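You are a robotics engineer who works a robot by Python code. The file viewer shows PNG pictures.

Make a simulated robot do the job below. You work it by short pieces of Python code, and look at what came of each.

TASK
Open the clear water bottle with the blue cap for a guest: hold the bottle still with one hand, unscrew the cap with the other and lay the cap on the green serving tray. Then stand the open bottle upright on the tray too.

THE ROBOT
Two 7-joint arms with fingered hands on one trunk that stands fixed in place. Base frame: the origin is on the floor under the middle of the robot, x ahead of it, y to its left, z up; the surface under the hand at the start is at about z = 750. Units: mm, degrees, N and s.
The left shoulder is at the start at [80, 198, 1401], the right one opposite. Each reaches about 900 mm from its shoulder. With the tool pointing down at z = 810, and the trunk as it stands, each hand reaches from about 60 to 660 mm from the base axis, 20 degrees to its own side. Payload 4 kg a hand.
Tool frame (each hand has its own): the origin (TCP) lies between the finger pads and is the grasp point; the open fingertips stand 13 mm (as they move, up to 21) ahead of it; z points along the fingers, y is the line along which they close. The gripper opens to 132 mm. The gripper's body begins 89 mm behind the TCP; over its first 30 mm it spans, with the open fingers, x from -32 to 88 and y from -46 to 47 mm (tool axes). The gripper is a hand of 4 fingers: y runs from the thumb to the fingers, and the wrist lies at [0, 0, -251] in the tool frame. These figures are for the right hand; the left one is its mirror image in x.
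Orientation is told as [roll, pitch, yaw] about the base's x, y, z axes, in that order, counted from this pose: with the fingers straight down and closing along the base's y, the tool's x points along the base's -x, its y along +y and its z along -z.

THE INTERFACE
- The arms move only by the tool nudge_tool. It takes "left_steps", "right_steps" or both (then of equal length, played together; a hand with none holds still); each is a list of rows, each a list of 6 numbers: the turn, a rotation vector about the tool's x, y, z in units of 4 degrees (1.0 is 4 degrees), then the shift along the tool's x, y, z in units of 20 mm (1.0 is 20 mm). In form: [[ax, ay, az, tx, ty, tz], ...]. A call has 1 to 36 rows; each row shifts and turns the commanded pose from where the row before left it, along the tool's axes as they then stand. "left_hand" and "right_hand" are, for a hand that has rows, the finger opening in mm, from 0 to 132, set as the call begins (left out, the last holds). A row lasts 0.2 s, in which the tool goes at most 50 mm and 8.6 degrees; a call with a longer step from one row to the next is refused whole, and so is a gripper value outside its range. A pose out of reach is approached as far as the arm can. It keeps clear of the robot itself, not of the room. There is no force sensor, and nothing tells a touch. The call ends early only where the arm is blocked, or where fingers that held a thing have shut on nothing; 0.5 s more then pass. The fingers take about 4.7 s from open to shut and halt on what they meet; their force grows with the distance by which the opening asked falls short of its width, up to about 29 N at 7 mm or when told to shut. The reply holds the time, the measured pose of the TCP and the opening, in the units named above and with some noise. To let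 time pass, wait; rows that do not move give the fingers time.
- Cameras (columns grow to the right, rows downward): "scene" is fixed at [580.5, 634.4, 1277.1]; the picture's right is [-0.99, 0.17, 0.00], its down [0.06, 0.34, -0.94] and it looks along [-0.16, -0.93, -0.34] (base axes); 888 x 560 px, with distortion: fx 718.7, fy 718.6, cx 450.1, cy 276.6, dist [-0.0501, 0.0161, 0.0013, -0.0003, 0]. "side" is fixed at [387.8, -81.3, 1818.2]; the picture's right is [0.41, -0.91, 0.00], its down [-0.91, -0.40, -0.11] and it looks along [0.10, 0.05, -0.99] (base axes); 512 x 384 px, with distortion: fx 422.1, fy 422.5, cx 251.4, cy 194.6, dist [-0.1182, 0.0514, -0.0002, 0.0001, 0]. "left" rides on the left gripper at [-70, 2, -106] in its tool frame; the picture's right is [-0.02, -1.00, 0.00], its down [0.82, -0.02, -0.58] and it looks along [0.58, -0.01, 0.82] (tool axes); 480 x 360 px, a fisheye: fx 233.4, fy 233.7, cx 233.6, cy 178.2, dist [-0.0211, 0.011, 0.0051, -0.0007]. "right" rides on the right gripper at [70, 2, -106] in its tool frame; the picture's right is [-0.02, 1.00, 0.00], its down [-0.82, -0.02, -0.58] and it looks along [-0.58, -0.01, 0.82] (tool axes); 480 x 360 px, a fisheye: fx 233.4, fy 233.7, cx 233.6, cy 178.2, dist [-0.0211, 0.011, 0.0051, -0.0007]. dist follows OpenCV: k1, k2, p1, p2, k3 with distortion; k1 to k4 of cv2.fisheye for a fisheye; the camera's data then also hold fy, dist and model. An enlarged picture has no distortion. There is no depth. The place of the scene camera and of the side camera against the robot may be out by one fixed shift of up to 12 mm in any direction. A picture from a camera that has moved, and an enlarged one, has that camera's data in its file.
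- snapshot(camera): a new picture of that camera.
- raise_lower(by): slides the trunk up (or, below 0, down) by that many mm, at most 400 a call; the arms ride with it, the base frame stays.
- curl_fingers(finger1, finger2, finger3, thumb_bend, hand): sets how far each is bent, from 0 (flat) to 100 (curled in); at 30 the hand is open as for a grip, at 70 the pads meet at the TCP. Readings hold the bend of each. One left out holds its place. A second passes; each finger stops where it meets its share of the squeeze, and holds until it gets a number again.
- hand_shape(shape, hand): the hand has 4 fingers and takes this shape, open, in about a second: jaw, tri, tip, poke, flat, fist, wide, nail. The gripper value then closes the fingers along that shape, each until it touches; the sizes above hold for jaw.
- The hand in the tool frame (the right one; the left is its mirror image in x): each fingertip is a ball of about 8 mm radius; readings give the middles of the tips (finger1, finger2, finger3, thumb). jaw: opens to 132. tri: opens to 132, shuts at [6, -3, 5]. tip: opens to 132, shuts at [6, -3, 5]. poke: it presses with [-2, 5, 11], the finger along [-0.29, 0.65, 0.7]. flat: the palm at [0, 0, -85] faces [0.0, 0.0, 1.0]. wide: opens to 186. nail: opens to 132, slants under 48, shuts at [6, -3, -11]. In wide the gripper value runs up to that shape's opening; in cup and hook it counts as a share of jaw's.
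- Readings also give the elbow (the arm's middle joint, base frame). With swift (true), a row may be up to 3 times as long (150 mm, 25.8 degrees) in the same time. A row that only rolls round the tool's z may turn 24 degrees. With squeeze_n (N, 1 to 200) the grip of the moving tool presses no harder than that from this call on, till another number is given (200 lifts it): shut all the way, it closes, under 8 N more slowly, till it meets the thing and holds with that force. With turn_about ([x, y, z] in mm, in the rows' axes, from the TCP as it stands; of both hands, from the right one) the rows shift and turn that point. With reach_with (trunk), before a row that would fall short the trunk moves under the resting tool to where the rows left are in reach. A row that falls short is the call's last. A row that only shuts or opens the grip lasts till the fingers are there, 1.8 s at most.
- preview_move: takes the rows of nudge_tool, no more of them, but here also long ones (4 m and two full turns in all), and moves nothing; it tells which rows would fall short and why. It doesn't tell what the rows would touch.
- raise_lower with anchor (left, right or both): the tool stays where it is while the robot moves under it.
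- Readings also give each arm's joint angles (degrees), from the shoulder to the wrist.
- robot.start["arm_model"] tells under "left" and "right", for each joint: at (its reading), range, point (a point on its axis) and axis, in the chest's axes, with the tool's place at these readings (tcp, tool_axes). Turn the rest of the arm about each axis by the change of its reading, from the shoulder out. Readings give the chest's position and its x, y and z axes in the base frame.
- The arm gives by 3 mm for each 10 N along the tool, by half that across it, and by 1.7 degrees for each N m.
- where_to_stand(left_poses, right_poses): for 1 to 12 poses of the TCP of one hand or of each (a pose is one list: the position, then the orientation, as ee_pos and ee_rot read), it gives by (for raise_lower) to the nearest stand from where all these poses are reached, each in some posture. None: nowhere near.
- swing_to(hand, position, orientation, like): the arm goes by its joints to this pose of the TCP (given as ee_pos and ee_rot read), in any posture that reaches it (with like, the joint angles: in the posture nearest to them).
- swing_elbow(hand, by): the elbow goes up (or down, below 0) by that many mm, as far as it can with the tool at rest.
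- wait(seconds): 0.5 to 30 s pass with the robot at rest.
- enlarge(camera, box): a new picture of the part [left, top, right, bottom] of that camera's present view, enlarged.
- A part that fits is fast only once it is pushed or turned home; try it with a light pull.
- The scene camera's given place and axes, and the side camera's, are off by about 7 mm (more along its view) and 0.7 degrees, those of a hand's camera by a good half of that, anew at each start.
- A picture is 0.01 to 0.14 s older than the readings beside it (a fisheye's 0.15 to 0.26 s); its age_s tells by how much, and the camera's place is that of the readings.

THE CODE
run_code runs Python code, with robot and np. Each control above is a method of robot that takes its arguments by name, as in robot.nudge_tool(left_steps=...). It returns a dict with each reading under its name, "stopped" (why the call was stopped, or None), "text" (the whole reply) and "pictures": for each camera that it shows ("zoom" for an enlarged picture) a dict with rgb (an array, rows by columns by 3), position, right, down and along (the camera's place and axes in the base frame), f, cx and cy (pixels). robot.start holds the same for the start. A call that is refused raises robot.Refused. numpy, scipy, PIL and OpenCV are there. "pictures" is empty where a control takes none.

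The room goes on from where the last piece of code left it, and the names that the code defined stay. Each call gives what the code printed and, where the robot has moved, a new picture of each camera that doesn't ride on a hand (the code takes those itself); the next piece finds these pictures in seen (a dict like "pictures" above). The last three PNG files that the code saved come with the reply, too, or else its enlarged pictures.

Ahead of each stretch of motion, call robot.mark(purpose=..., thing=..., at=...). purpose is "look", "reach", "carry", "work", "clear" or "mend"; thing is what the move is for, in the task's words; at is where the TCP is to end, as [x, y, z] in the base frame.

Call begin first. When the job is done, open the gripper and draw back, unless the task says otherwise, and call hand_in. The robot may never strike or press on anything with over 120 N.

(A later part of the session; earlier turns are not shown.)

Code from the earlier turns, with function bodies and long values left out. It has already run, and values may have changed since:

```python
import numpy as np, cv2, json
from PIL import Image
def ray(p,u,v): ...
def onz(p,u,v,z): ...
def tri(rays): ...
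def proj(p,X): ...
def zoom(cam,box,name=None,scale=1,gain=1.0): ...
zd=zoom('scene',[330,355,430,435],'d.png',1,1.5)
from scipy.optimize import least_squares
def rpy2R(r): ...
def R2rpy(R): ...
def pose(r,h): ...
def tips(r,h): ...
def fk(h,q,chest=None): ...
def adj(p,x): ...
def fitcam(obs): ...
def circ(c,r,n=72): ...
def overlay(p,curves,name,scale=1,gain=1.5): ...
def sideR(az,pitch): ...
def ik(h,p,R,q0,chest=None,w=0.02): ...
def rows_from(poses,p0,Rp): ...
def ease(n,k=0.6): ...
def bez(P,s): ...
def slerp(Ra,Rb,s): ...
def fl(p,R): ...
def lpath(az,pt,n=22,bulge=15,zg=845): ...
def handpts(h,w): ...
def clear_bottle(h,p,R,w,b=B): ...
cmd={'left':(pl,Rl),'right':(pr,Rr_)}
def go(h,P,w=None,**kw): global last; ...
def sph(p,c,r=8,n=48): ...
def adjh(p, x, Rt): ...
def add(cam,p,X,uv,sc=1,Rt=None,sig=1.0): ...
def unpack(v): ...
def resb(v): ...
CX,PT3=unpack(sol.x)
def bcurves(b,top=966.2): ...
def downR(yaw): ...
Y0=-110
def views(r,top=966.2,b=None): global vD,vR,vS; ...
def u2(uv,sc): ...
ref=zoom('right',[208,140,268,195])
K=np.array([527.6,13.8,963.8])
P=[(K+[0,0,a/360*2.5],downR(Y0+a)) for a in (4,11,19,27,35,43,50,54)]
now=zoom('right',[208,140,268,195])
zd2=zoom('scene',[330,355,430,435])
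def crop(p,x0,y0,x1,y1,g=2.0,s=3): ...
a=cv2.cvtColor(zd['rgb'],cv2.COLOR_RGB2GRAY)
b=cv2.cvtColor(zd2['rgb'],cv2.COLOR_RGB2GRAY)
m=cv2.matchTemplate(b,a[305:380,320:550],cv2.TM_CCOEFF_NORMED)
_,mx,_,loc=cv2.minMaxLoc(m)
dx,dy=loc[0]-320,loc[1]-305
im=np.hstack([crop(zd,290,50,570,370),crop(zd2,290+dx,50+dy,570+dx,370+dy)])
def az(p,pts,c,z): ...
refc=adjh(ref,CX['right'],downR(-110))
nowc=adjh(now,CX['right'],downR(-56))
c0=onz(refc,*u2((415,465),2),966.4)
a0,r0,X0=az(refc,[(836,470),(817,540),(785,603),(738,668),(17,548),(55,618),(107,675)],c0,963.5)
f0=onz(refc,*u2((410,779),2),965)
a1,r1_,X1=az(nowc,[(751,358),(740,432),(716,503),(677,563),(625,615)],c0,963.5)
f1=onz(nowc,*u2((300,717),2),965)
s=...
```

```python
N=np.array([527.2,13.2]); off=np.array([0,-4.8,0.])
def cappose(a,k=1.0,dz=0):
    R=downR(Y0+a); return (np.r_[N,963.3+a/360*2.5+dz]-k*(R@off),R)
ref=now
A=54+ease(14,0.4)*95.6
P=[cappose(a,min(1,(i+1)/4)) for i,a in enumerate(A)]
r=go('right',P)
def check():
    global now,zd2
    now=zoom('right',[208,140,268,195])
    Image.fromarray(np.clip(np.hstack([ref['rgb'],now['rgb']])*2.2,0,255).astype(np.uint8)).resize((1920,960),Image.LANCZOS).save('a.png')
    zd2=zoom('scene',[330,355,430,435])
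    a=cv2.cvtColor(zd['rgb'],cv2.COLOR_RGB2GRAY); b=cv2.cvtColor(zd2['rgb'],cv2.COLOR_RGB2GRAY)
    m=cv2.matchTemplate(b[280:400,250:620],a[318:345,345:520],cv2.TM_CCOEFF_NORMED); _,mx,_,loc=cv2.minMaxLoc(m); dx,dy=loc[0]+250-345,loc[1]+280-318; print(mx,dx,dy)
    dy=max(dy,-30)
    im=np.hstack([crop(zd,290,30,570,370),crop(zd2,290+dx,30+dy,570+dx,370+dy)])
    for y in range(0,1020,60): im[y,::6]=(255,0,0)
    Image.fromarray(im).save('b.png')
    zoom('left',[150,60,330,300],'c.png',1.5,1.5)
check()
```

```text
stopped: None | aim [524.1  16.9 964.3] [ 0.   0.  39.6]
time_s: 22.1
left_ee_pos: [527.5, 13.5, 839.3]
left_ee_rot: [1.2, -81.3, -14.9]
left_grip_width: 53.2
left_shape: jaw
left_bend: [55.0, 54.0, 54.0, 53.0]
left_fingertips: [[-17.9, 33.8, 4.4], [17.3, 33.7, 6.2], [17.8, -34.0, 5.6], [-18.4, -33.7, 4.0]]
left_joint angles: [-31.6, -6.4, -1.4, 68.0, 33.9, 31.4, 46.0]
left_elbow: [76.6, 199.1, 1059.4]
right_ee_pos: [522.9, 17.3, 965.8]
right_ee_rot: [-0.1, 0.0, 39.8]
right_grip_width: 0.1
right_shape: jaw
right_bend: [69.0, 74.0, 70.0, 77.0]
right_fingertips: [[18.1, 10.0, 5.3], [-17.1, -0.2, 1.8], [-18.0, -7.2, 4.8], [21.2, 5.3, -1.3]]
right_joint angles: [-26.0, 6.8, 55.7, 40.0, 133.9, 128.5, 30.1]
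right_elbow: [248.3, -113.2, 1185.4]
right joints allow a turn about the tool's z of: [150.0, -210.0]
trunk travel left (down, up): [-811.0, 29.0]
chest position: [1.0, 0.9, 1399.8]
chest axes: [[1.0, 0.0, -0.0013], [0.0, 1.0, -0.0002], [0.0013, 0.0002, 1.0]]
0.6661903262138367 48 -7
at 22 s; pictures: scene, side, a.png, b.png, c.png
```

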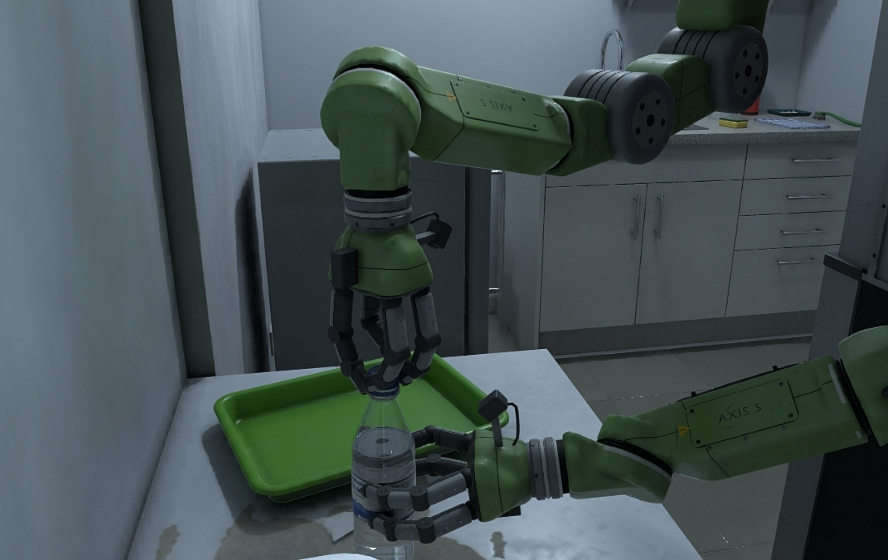

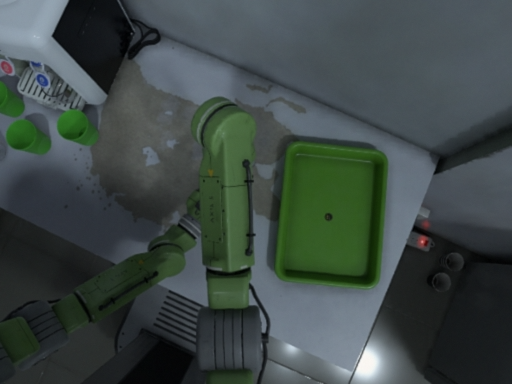

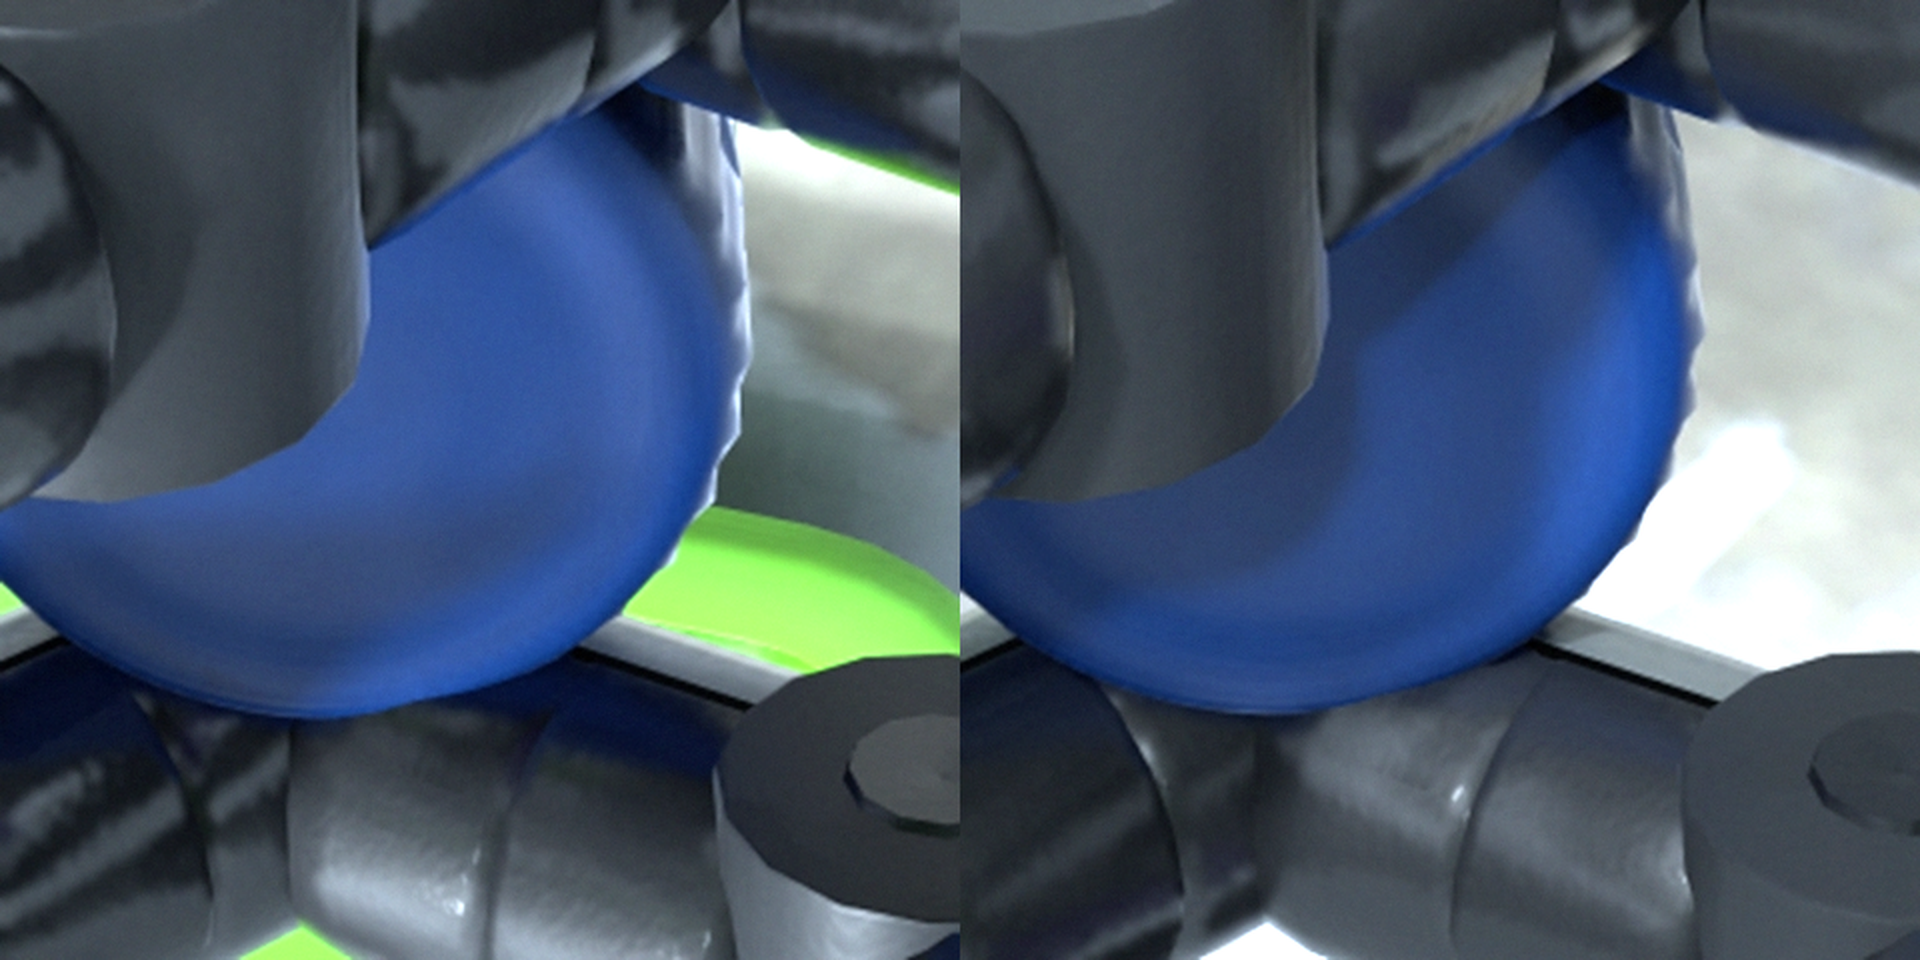

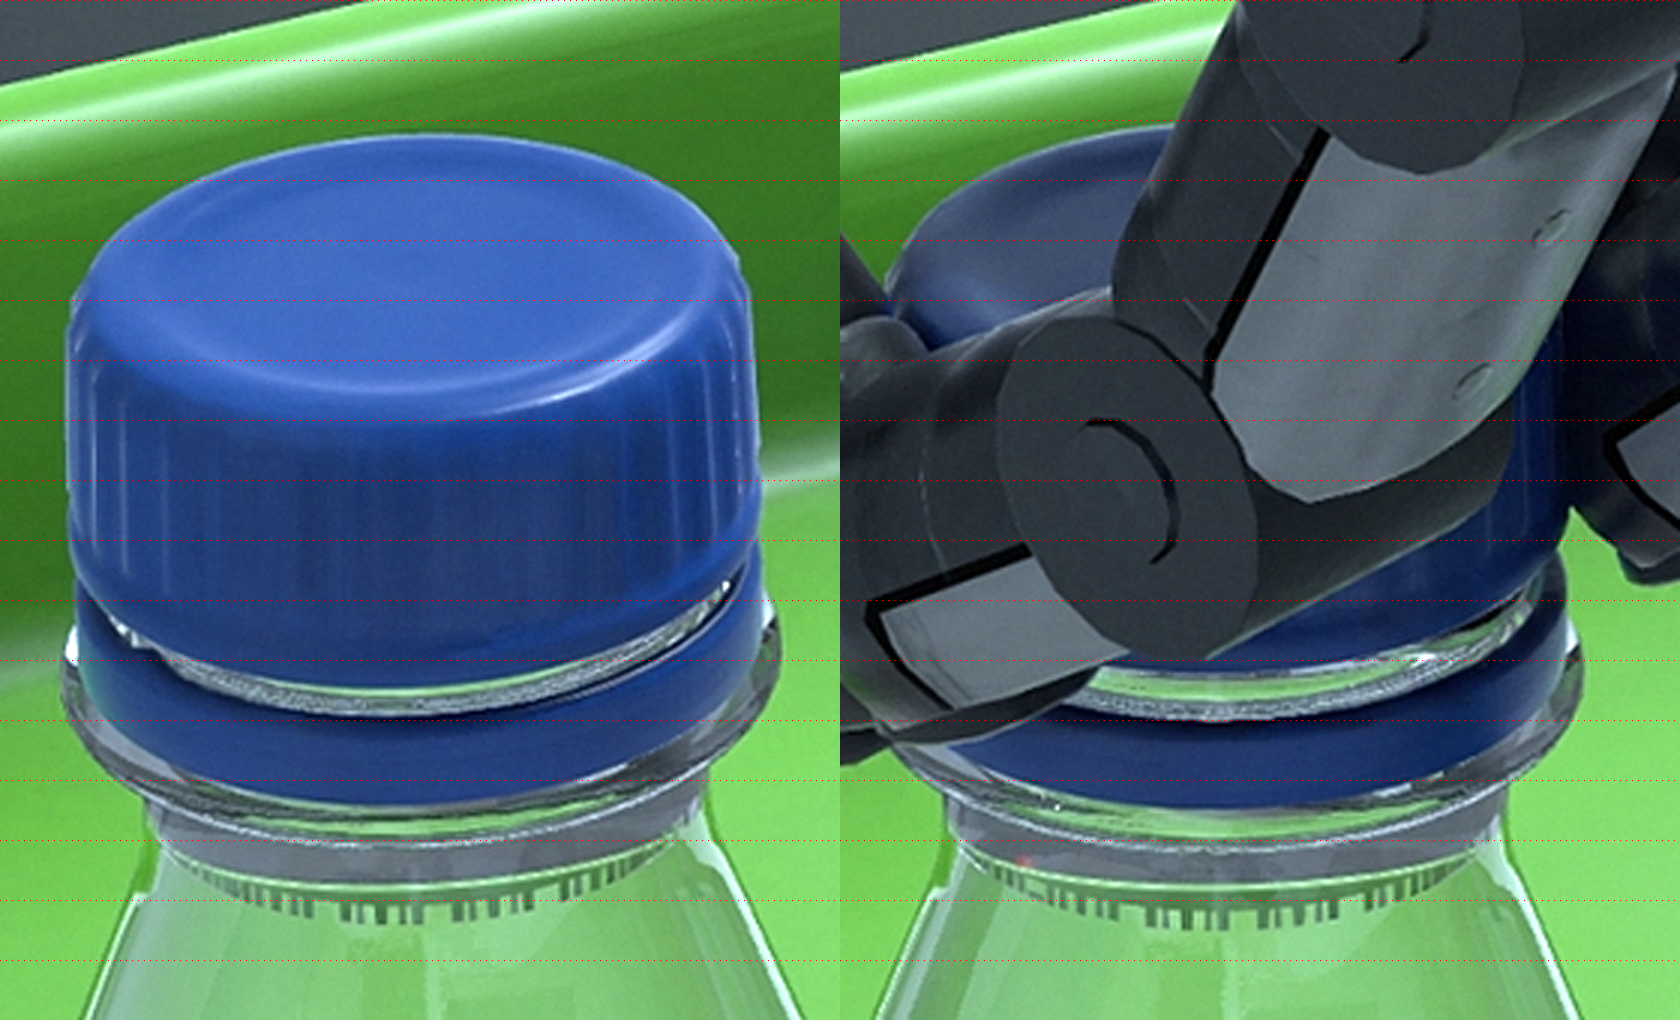

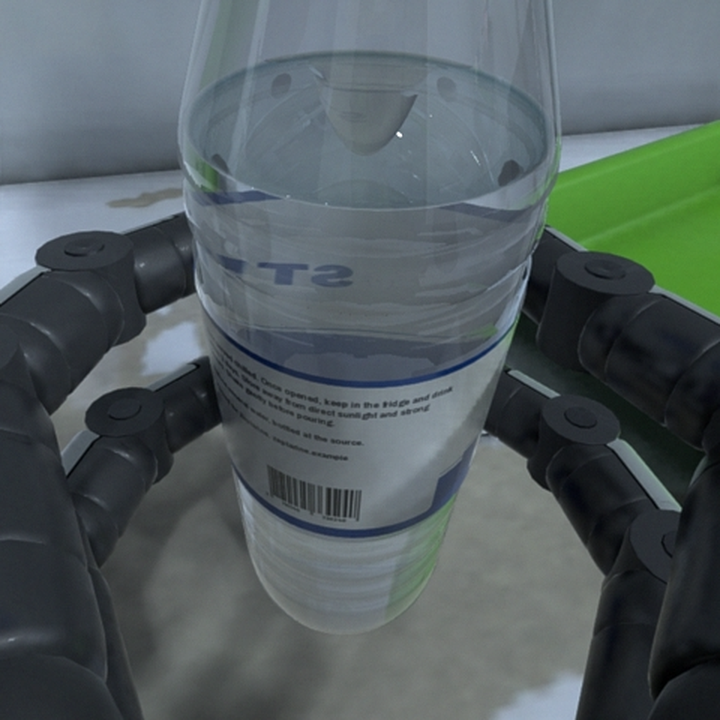

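```python
a0=149.6; pprev=cmd['right'][0]
N=np.array([528.3,13.3]); off=np.array([1.6,-4.5,0.])
def cappose(a,dz=0):
    R=downR(Y0+a); return (np.r_[N,964.3+(a-149.6)/360*3.0+dz]-(R@off),R)
e0=pprev-cappose(a0)[0]
A=a0+ease(27,0.3)*(345-a0)
P=[(cappose(a)[0]+e0*max(0,1-(i+1)/8),cappose(a)[1]) for i,a in enumerate(A)]
print(np.diff(A).max(), robot.preview_move(right_steps=rows_from(P,*cmd['right']))['text'])
ref=now
r=go('right',P)
check()
```

```text
8.321103490321605 every row is in reach
right fingertips at the last pose, as now bent (base frame): [[548.0, 19.0, 962.0], [519.0, -5.0, 965.0], [513.0, -1.0, 962.0], [546.0, 25.0, 968.0]]
stopped: None | aim [531.1   9.4 965.9] [   0.    0. -125.]
time_s: 28.0
left_ee_pos: [528.0, 13.2, 838.4]
left_ee_rot: [0.2, -80.8, -14.2]
left_grip_width: 53.2
left_shape: jaw
left_bend: [54.0, 54.0, 55.0, 53.0]
left_fingertips: [[-17.5, 34.1, 5.6], [17.3, 33.7, 6.2], [17.8, -34.0, 5.6], [-18.4, -33.7, 4.0]]
left_joint angles: [-31.4, -6.4, -1.4, 67.9, 33.8, 30.9, 46.3]
left_elbow: [76.6, 202.3, 1061.5]
right_ee_pos: [529.1, 9.3, 967.5]
right_ee_rot: [0.0, 0.0, -124.6]
right_grip_width: 0.1
right_shape: jaw
right_bend: [69.0, 74.0, 70.0, 76.0]
right_fingertips: [[18.4, 10.0, 5.4], [-17.1, -0.2, 1.8], [-17.4, -8.4, 6.3], [21.2, 5.3, -1.3]]
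right_joint angles: [-24.8, 4.8, 73.5, 15.8, 141.6, 115.3, -158.8]
right_elbow: [248.8, -119.5, 1233.0]
right joints allow a turn about the tool's z of: [350.0, -10.0]
trunk travel left (down, up): [-811.0, 29.0]
chest position: [1.2, 0.9, 1400.3]
chest axes: [[1.0, 0.0, -0.0015], [0.0, 1.0, -0.0002], [0.0015, 0.0002, 1.0]]
0.8071938157081604 14 0
at 28 s; pictures: scene, side, a.png, b.png, c.png
```

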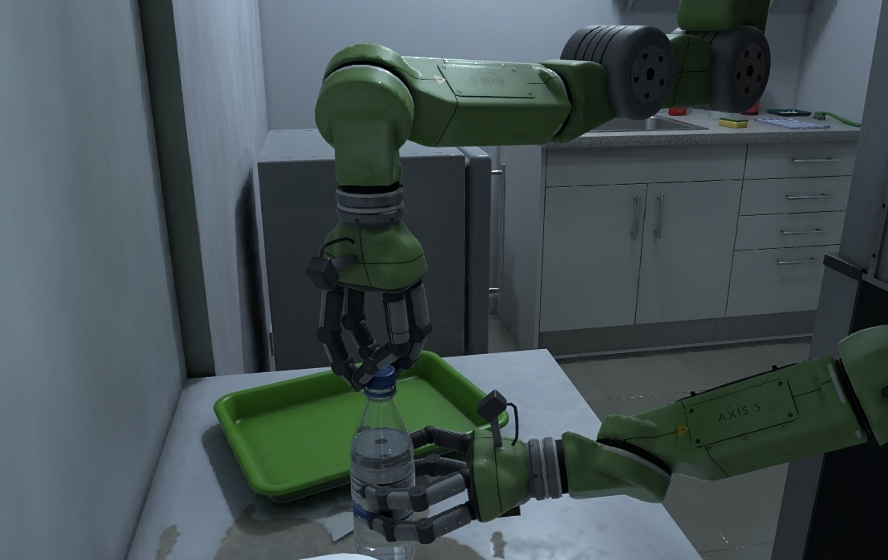

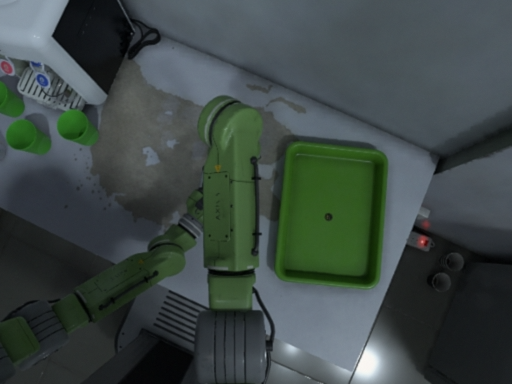

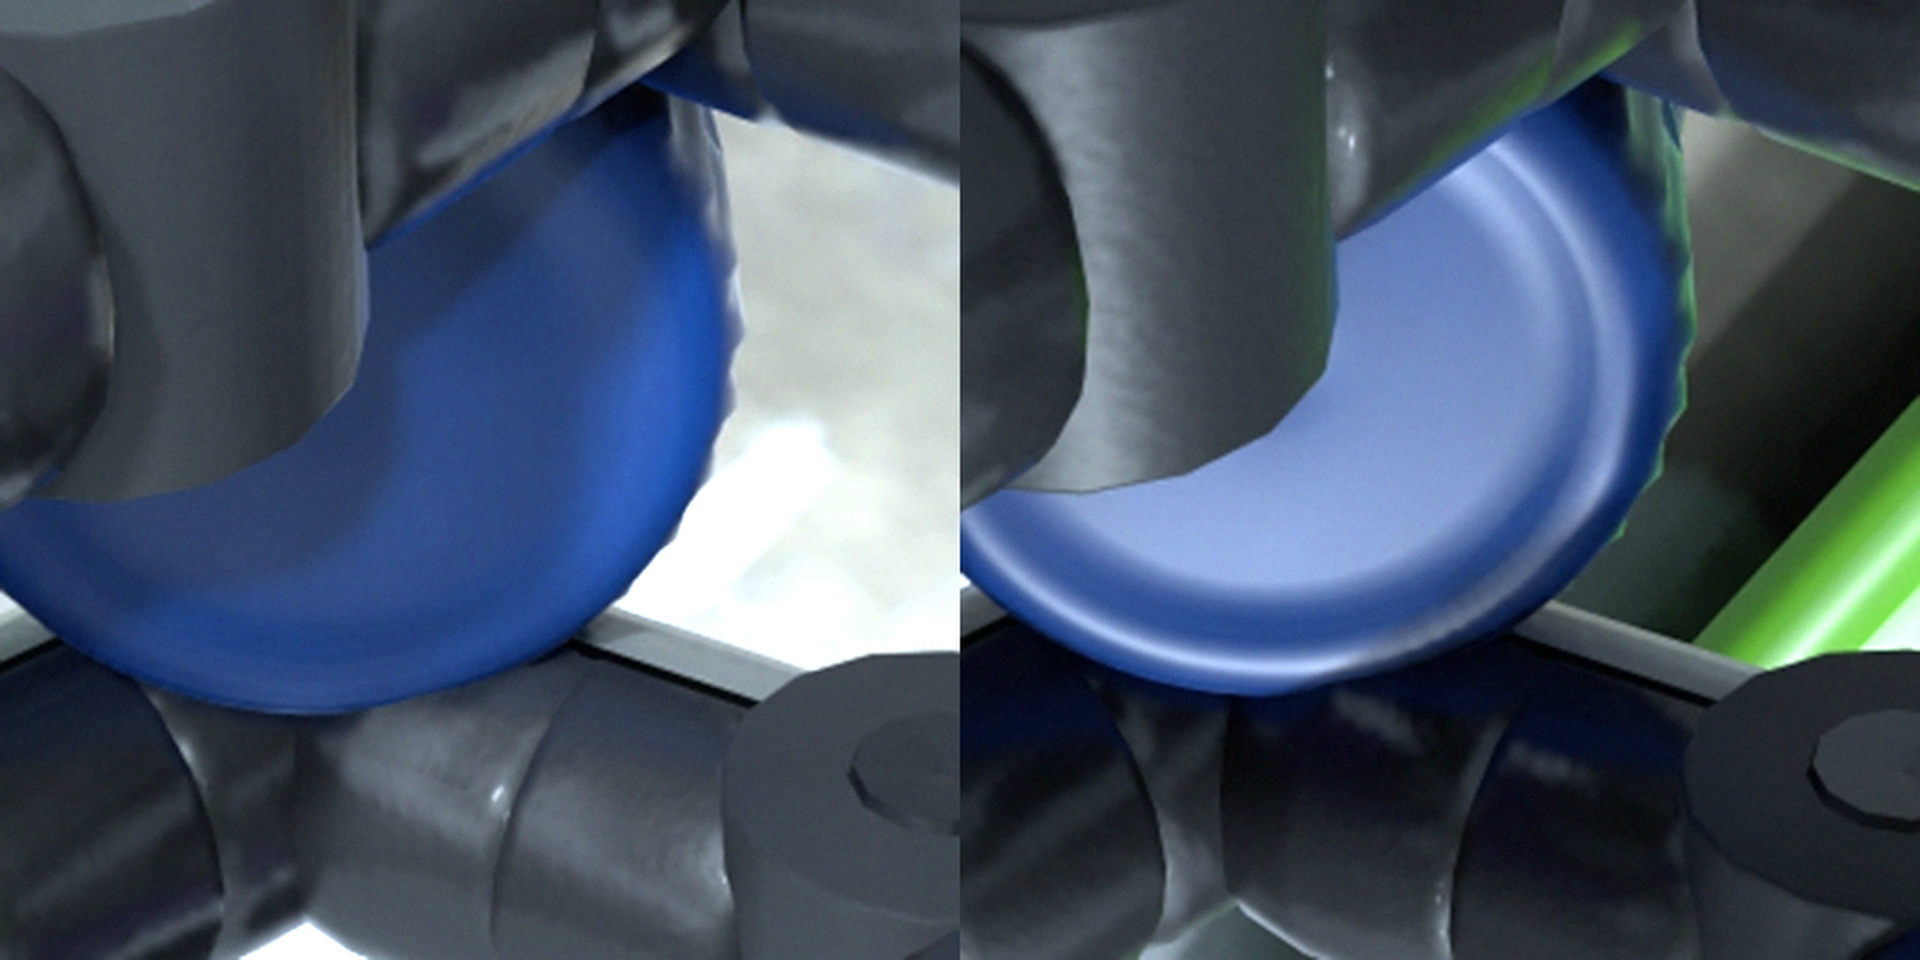

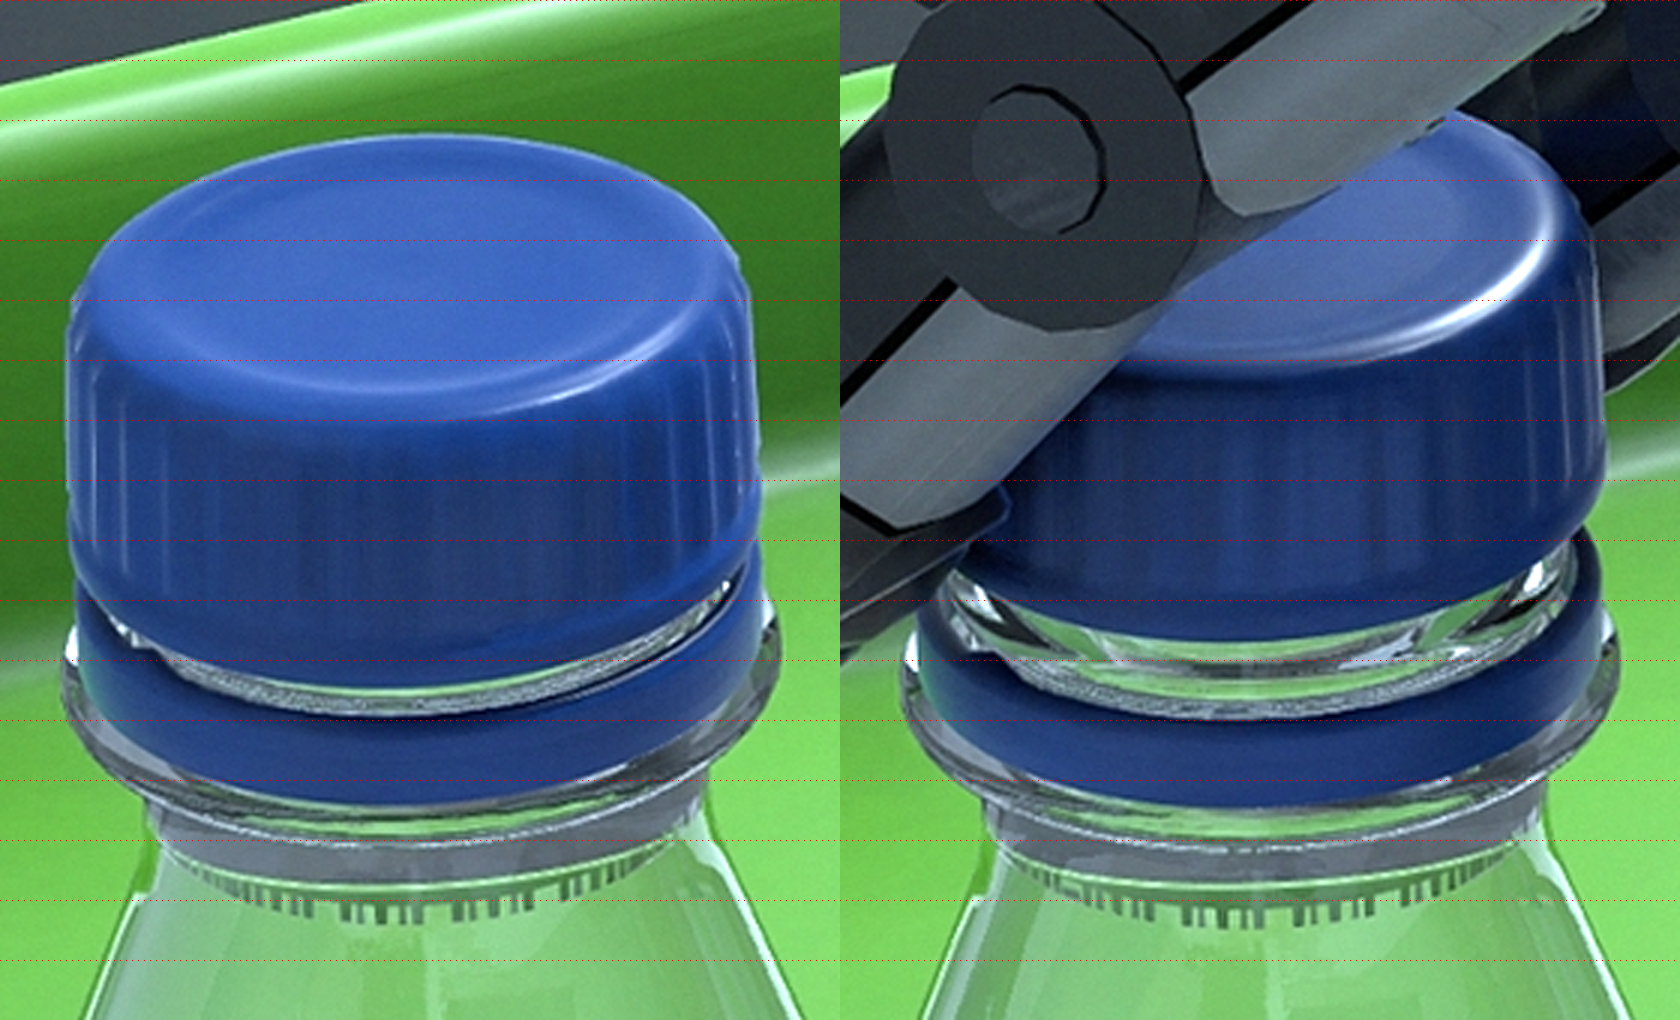

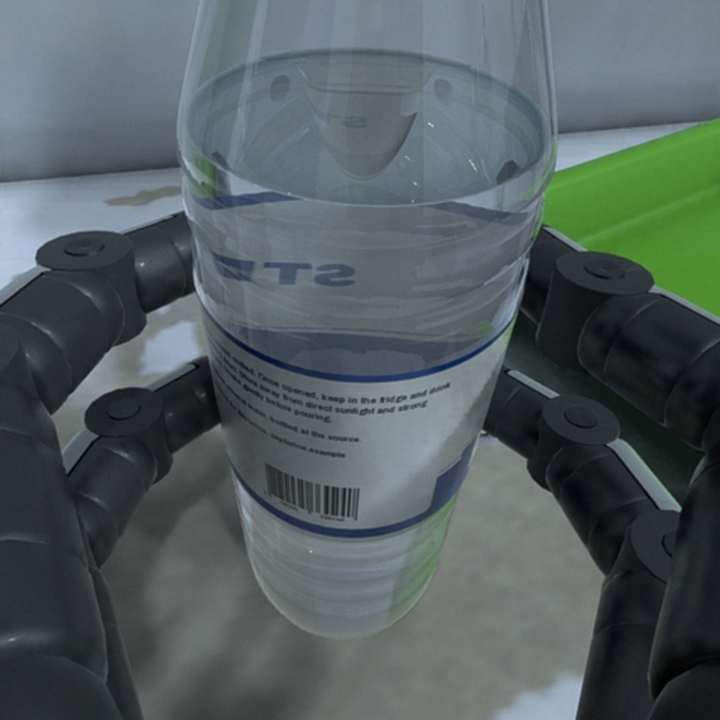

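```python
ref=now
p0,Rc=cmd['right']
r=go('right',[(p0+[0,0,2],Rc),(p0+[0,0,4],Rc)])
check()
```

```text
stopped: None | aim [531.1   9.4 969.9] [   0.    0. -125.]
time_s: 28.9
left_ee_pos: [527.7, 13.4, 838.5]
left_ee_rot: [-0.4, -81.1, -13.5]
left_grip_width: 53.2
left_shape: jaw
left_bend: [54.0, 54.0, 55.0, 53.0]
left_fingertips: [[-17.5, 34.1, 5.6], [17.3, 33.7, 6.2], [17.8, -34.0, 5.6], [-18.4, -33.7, 4.0]]
left_joint angles: [-31.4, -6.4, -1.4, 68.0, 33.8, 30.9, 46.4]
left_elbow: [76.6, 202.3, 1061.5]
right_ee_pos: [529.0, 10.1, 971.4]
right_ee_rot: [0.0, -0.2, -124.7]
right_grip_width: 0.1
right_shape: jaw
right_bend: [68.0, 74.0, 70.0, 75.0]
right_fingertips: [[18.5, 10.1, 6.9], [-17.1, -0.2, 1.8], [-17.4, -8.4, 6.3], [22.7, 5.0, 0.1]]
right_joint angles: [-24.9, 5.0, 73.8, 15.6, 141.3, 115.9, -158.9]
right_elbow: [246.7, -118.1, 1235.3]
right joints allow a turn about the tool's z of: [350.0, -10.0]
trunk travel left (down, up): [-811.0, 29.0]
chest position: [1.3, 1.0, 1400.2]
chest axes: [[1.0, 0.0, -0.0016], [0.0, 1.0, -0.0003], [0.0016, 0.0003, 1.0]]
0.7693527936935425 18 2
at 29 s; pictures: scene, side, a.png, b.png, c.png
```

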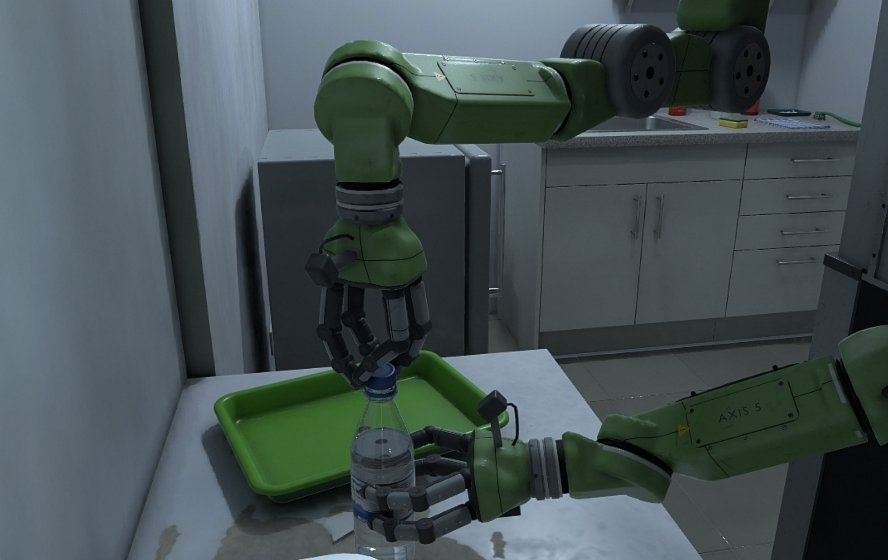

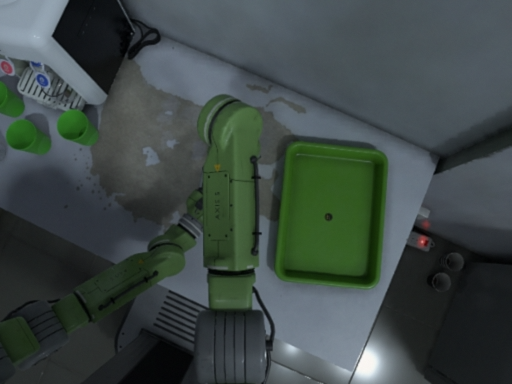

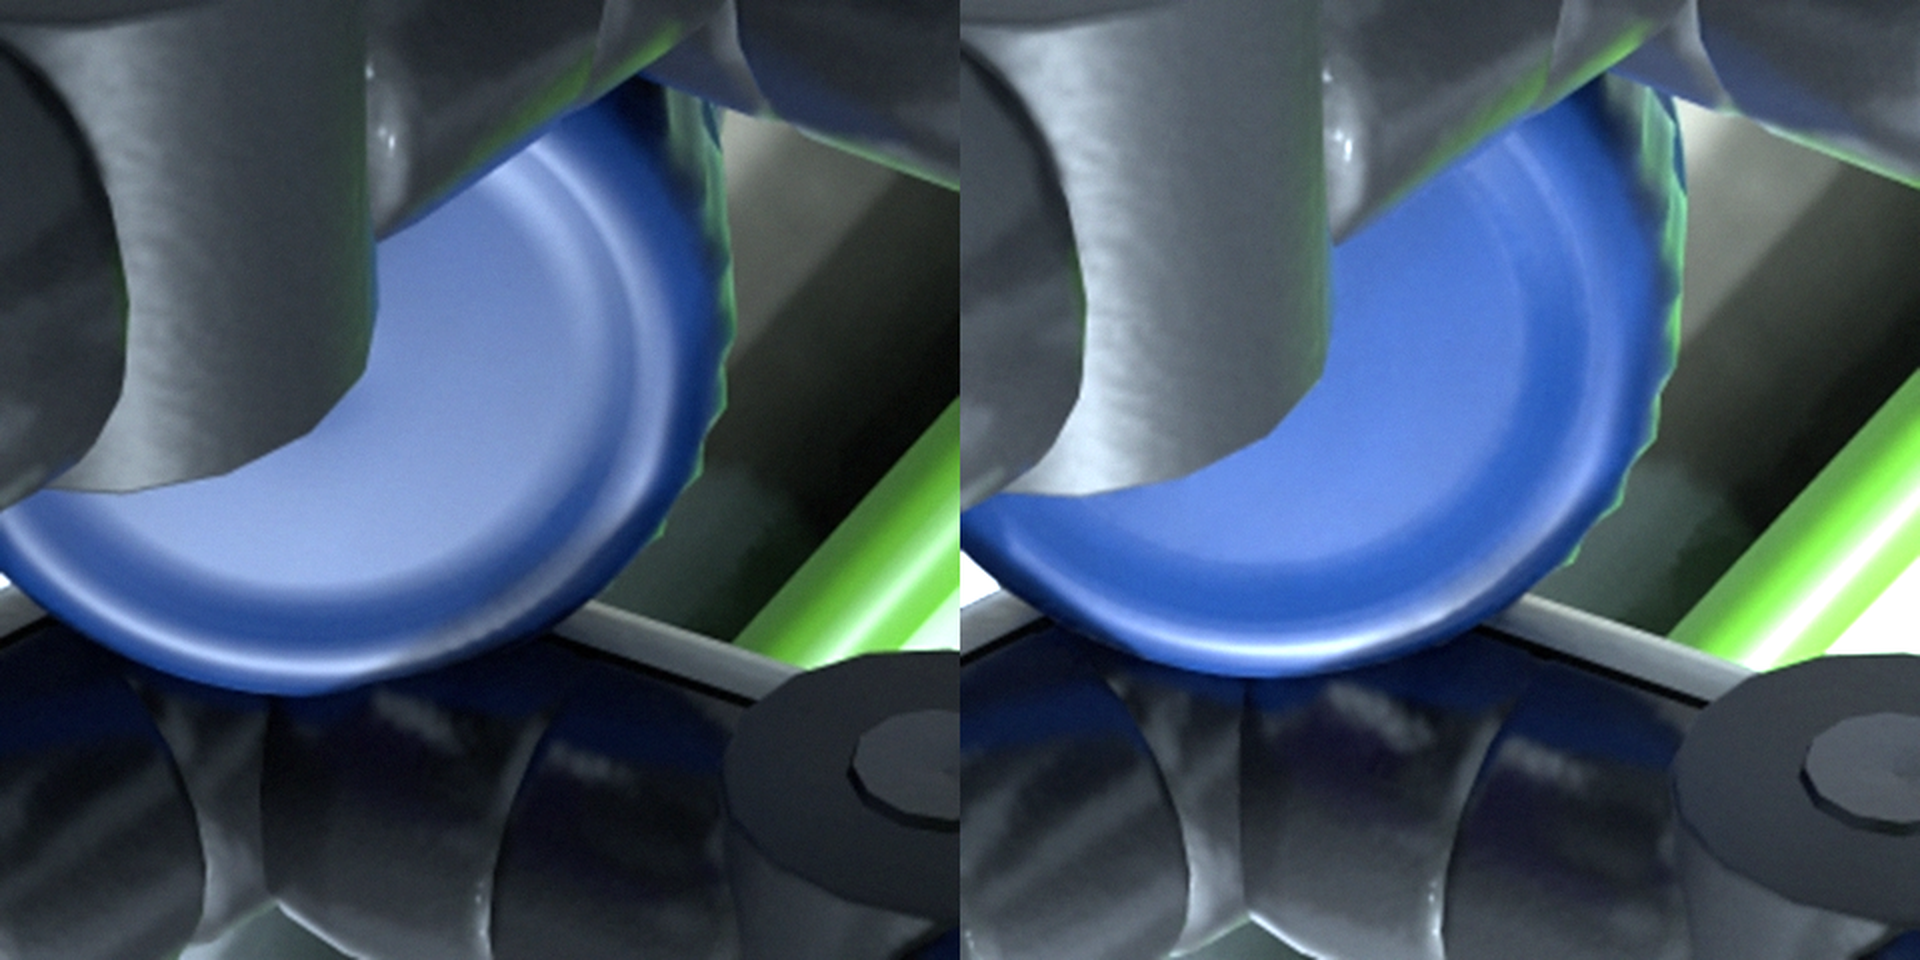

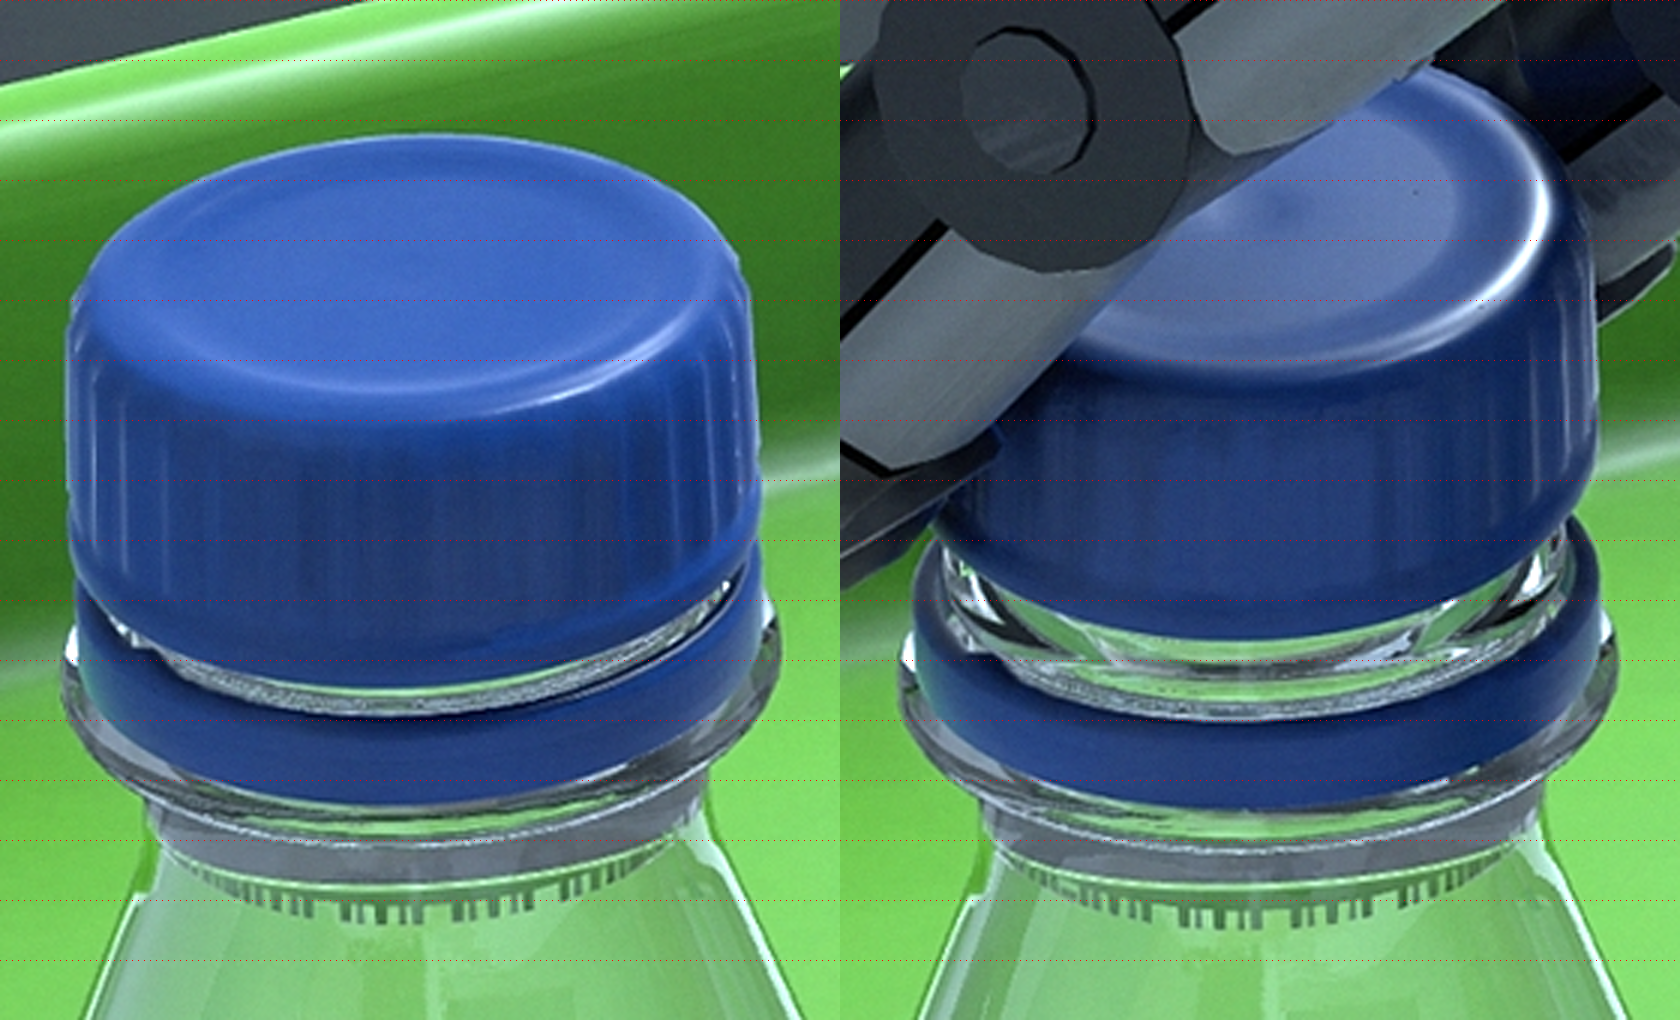

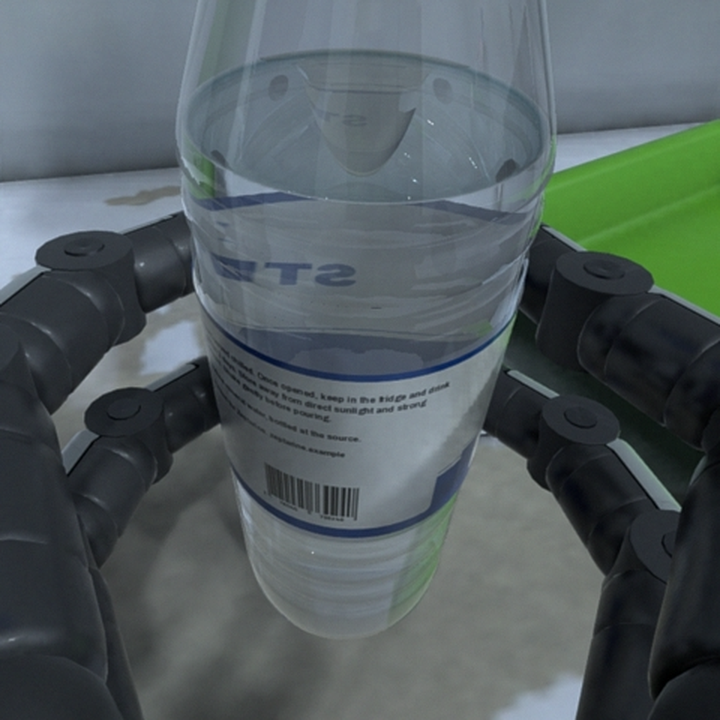

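```python
p0,Rc=cmd['right']
K=np.array([528.8,13.4,966.2])
robot.mark(purpose='mend',thing='blue cap',at=[527.,13.6,968.])
pa=np.r_[p0[:2],966.2]
P=[(p0+[0,0,-2.5],Rc),(pa,Rc)]+[(pa+(K-pa)*s,Rc) for s in (0.1,0.35,0.7,1.0)]
r=go('right',P,28)
C=np.array([527.0,13.5,969.0])
views(r,969.0)
zoom('scene',[330,345,430,420],'b.png',1.5,2);
```

```text
stopped: None | aim [528.8  13.4 966.2] [   0.    0. -125.]
time_s: 30.6
left_ee_pos: [526.7, 14.3, 839.9]
left_ee_rot: [-2.6, -80.8, -11.3]
left_grip_width: 51.8
left_shape: jaw
left_bend: [54.0, 54.0, 55.0, 55.0]
left_fingertips: [[-18.9, 35.2, 5.1], [17.5, 36.1, 5.1], [17.9, -33.5, 4.0], [-19.8, -31.3, 4.9]]
left_joint angles: [-31.3, -6.8, -1.3, 68.5, 34.5, 30.3, 46.4]
left_elbow: [72.7, 202.9, 1062.0]
right_ee_pos: [528.2, 13.1, 969.9]
right_ee_rot: [0.2, 0.2, -124.8]
right_grip_width: 20.4
right_shape: jaw
right_bend: [71.0, 72.0, 64.0, 67.0]
right_fingertips: [[17.9, 9.3, 1.4], [-18.8, 5.7, 0.0], [-18.0, -18.3, 2.4], [19.2, -3.7, -1.6]]
right_joint angles: [-25.2, 5.1, 73.3, 15.9, 141.6, 115.3, -158.4]
right_elbow: [247.4, -117.9, 1233.4]
right joints allow a turn about the tool's z of: [350.0, -10.0]
trunk travel left (down, up): [-811.0, 29.0]
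chest position: [1.3, 1.2, 1398.8]
chest axes: [[1.0, -0.0001, -0.0007], [0.0001, 1.0, -0.0003], [0.0007, 0.0003, 1.0]]
at 31 s; pictures: scene, side, o1.png, o2.png, b.png
```

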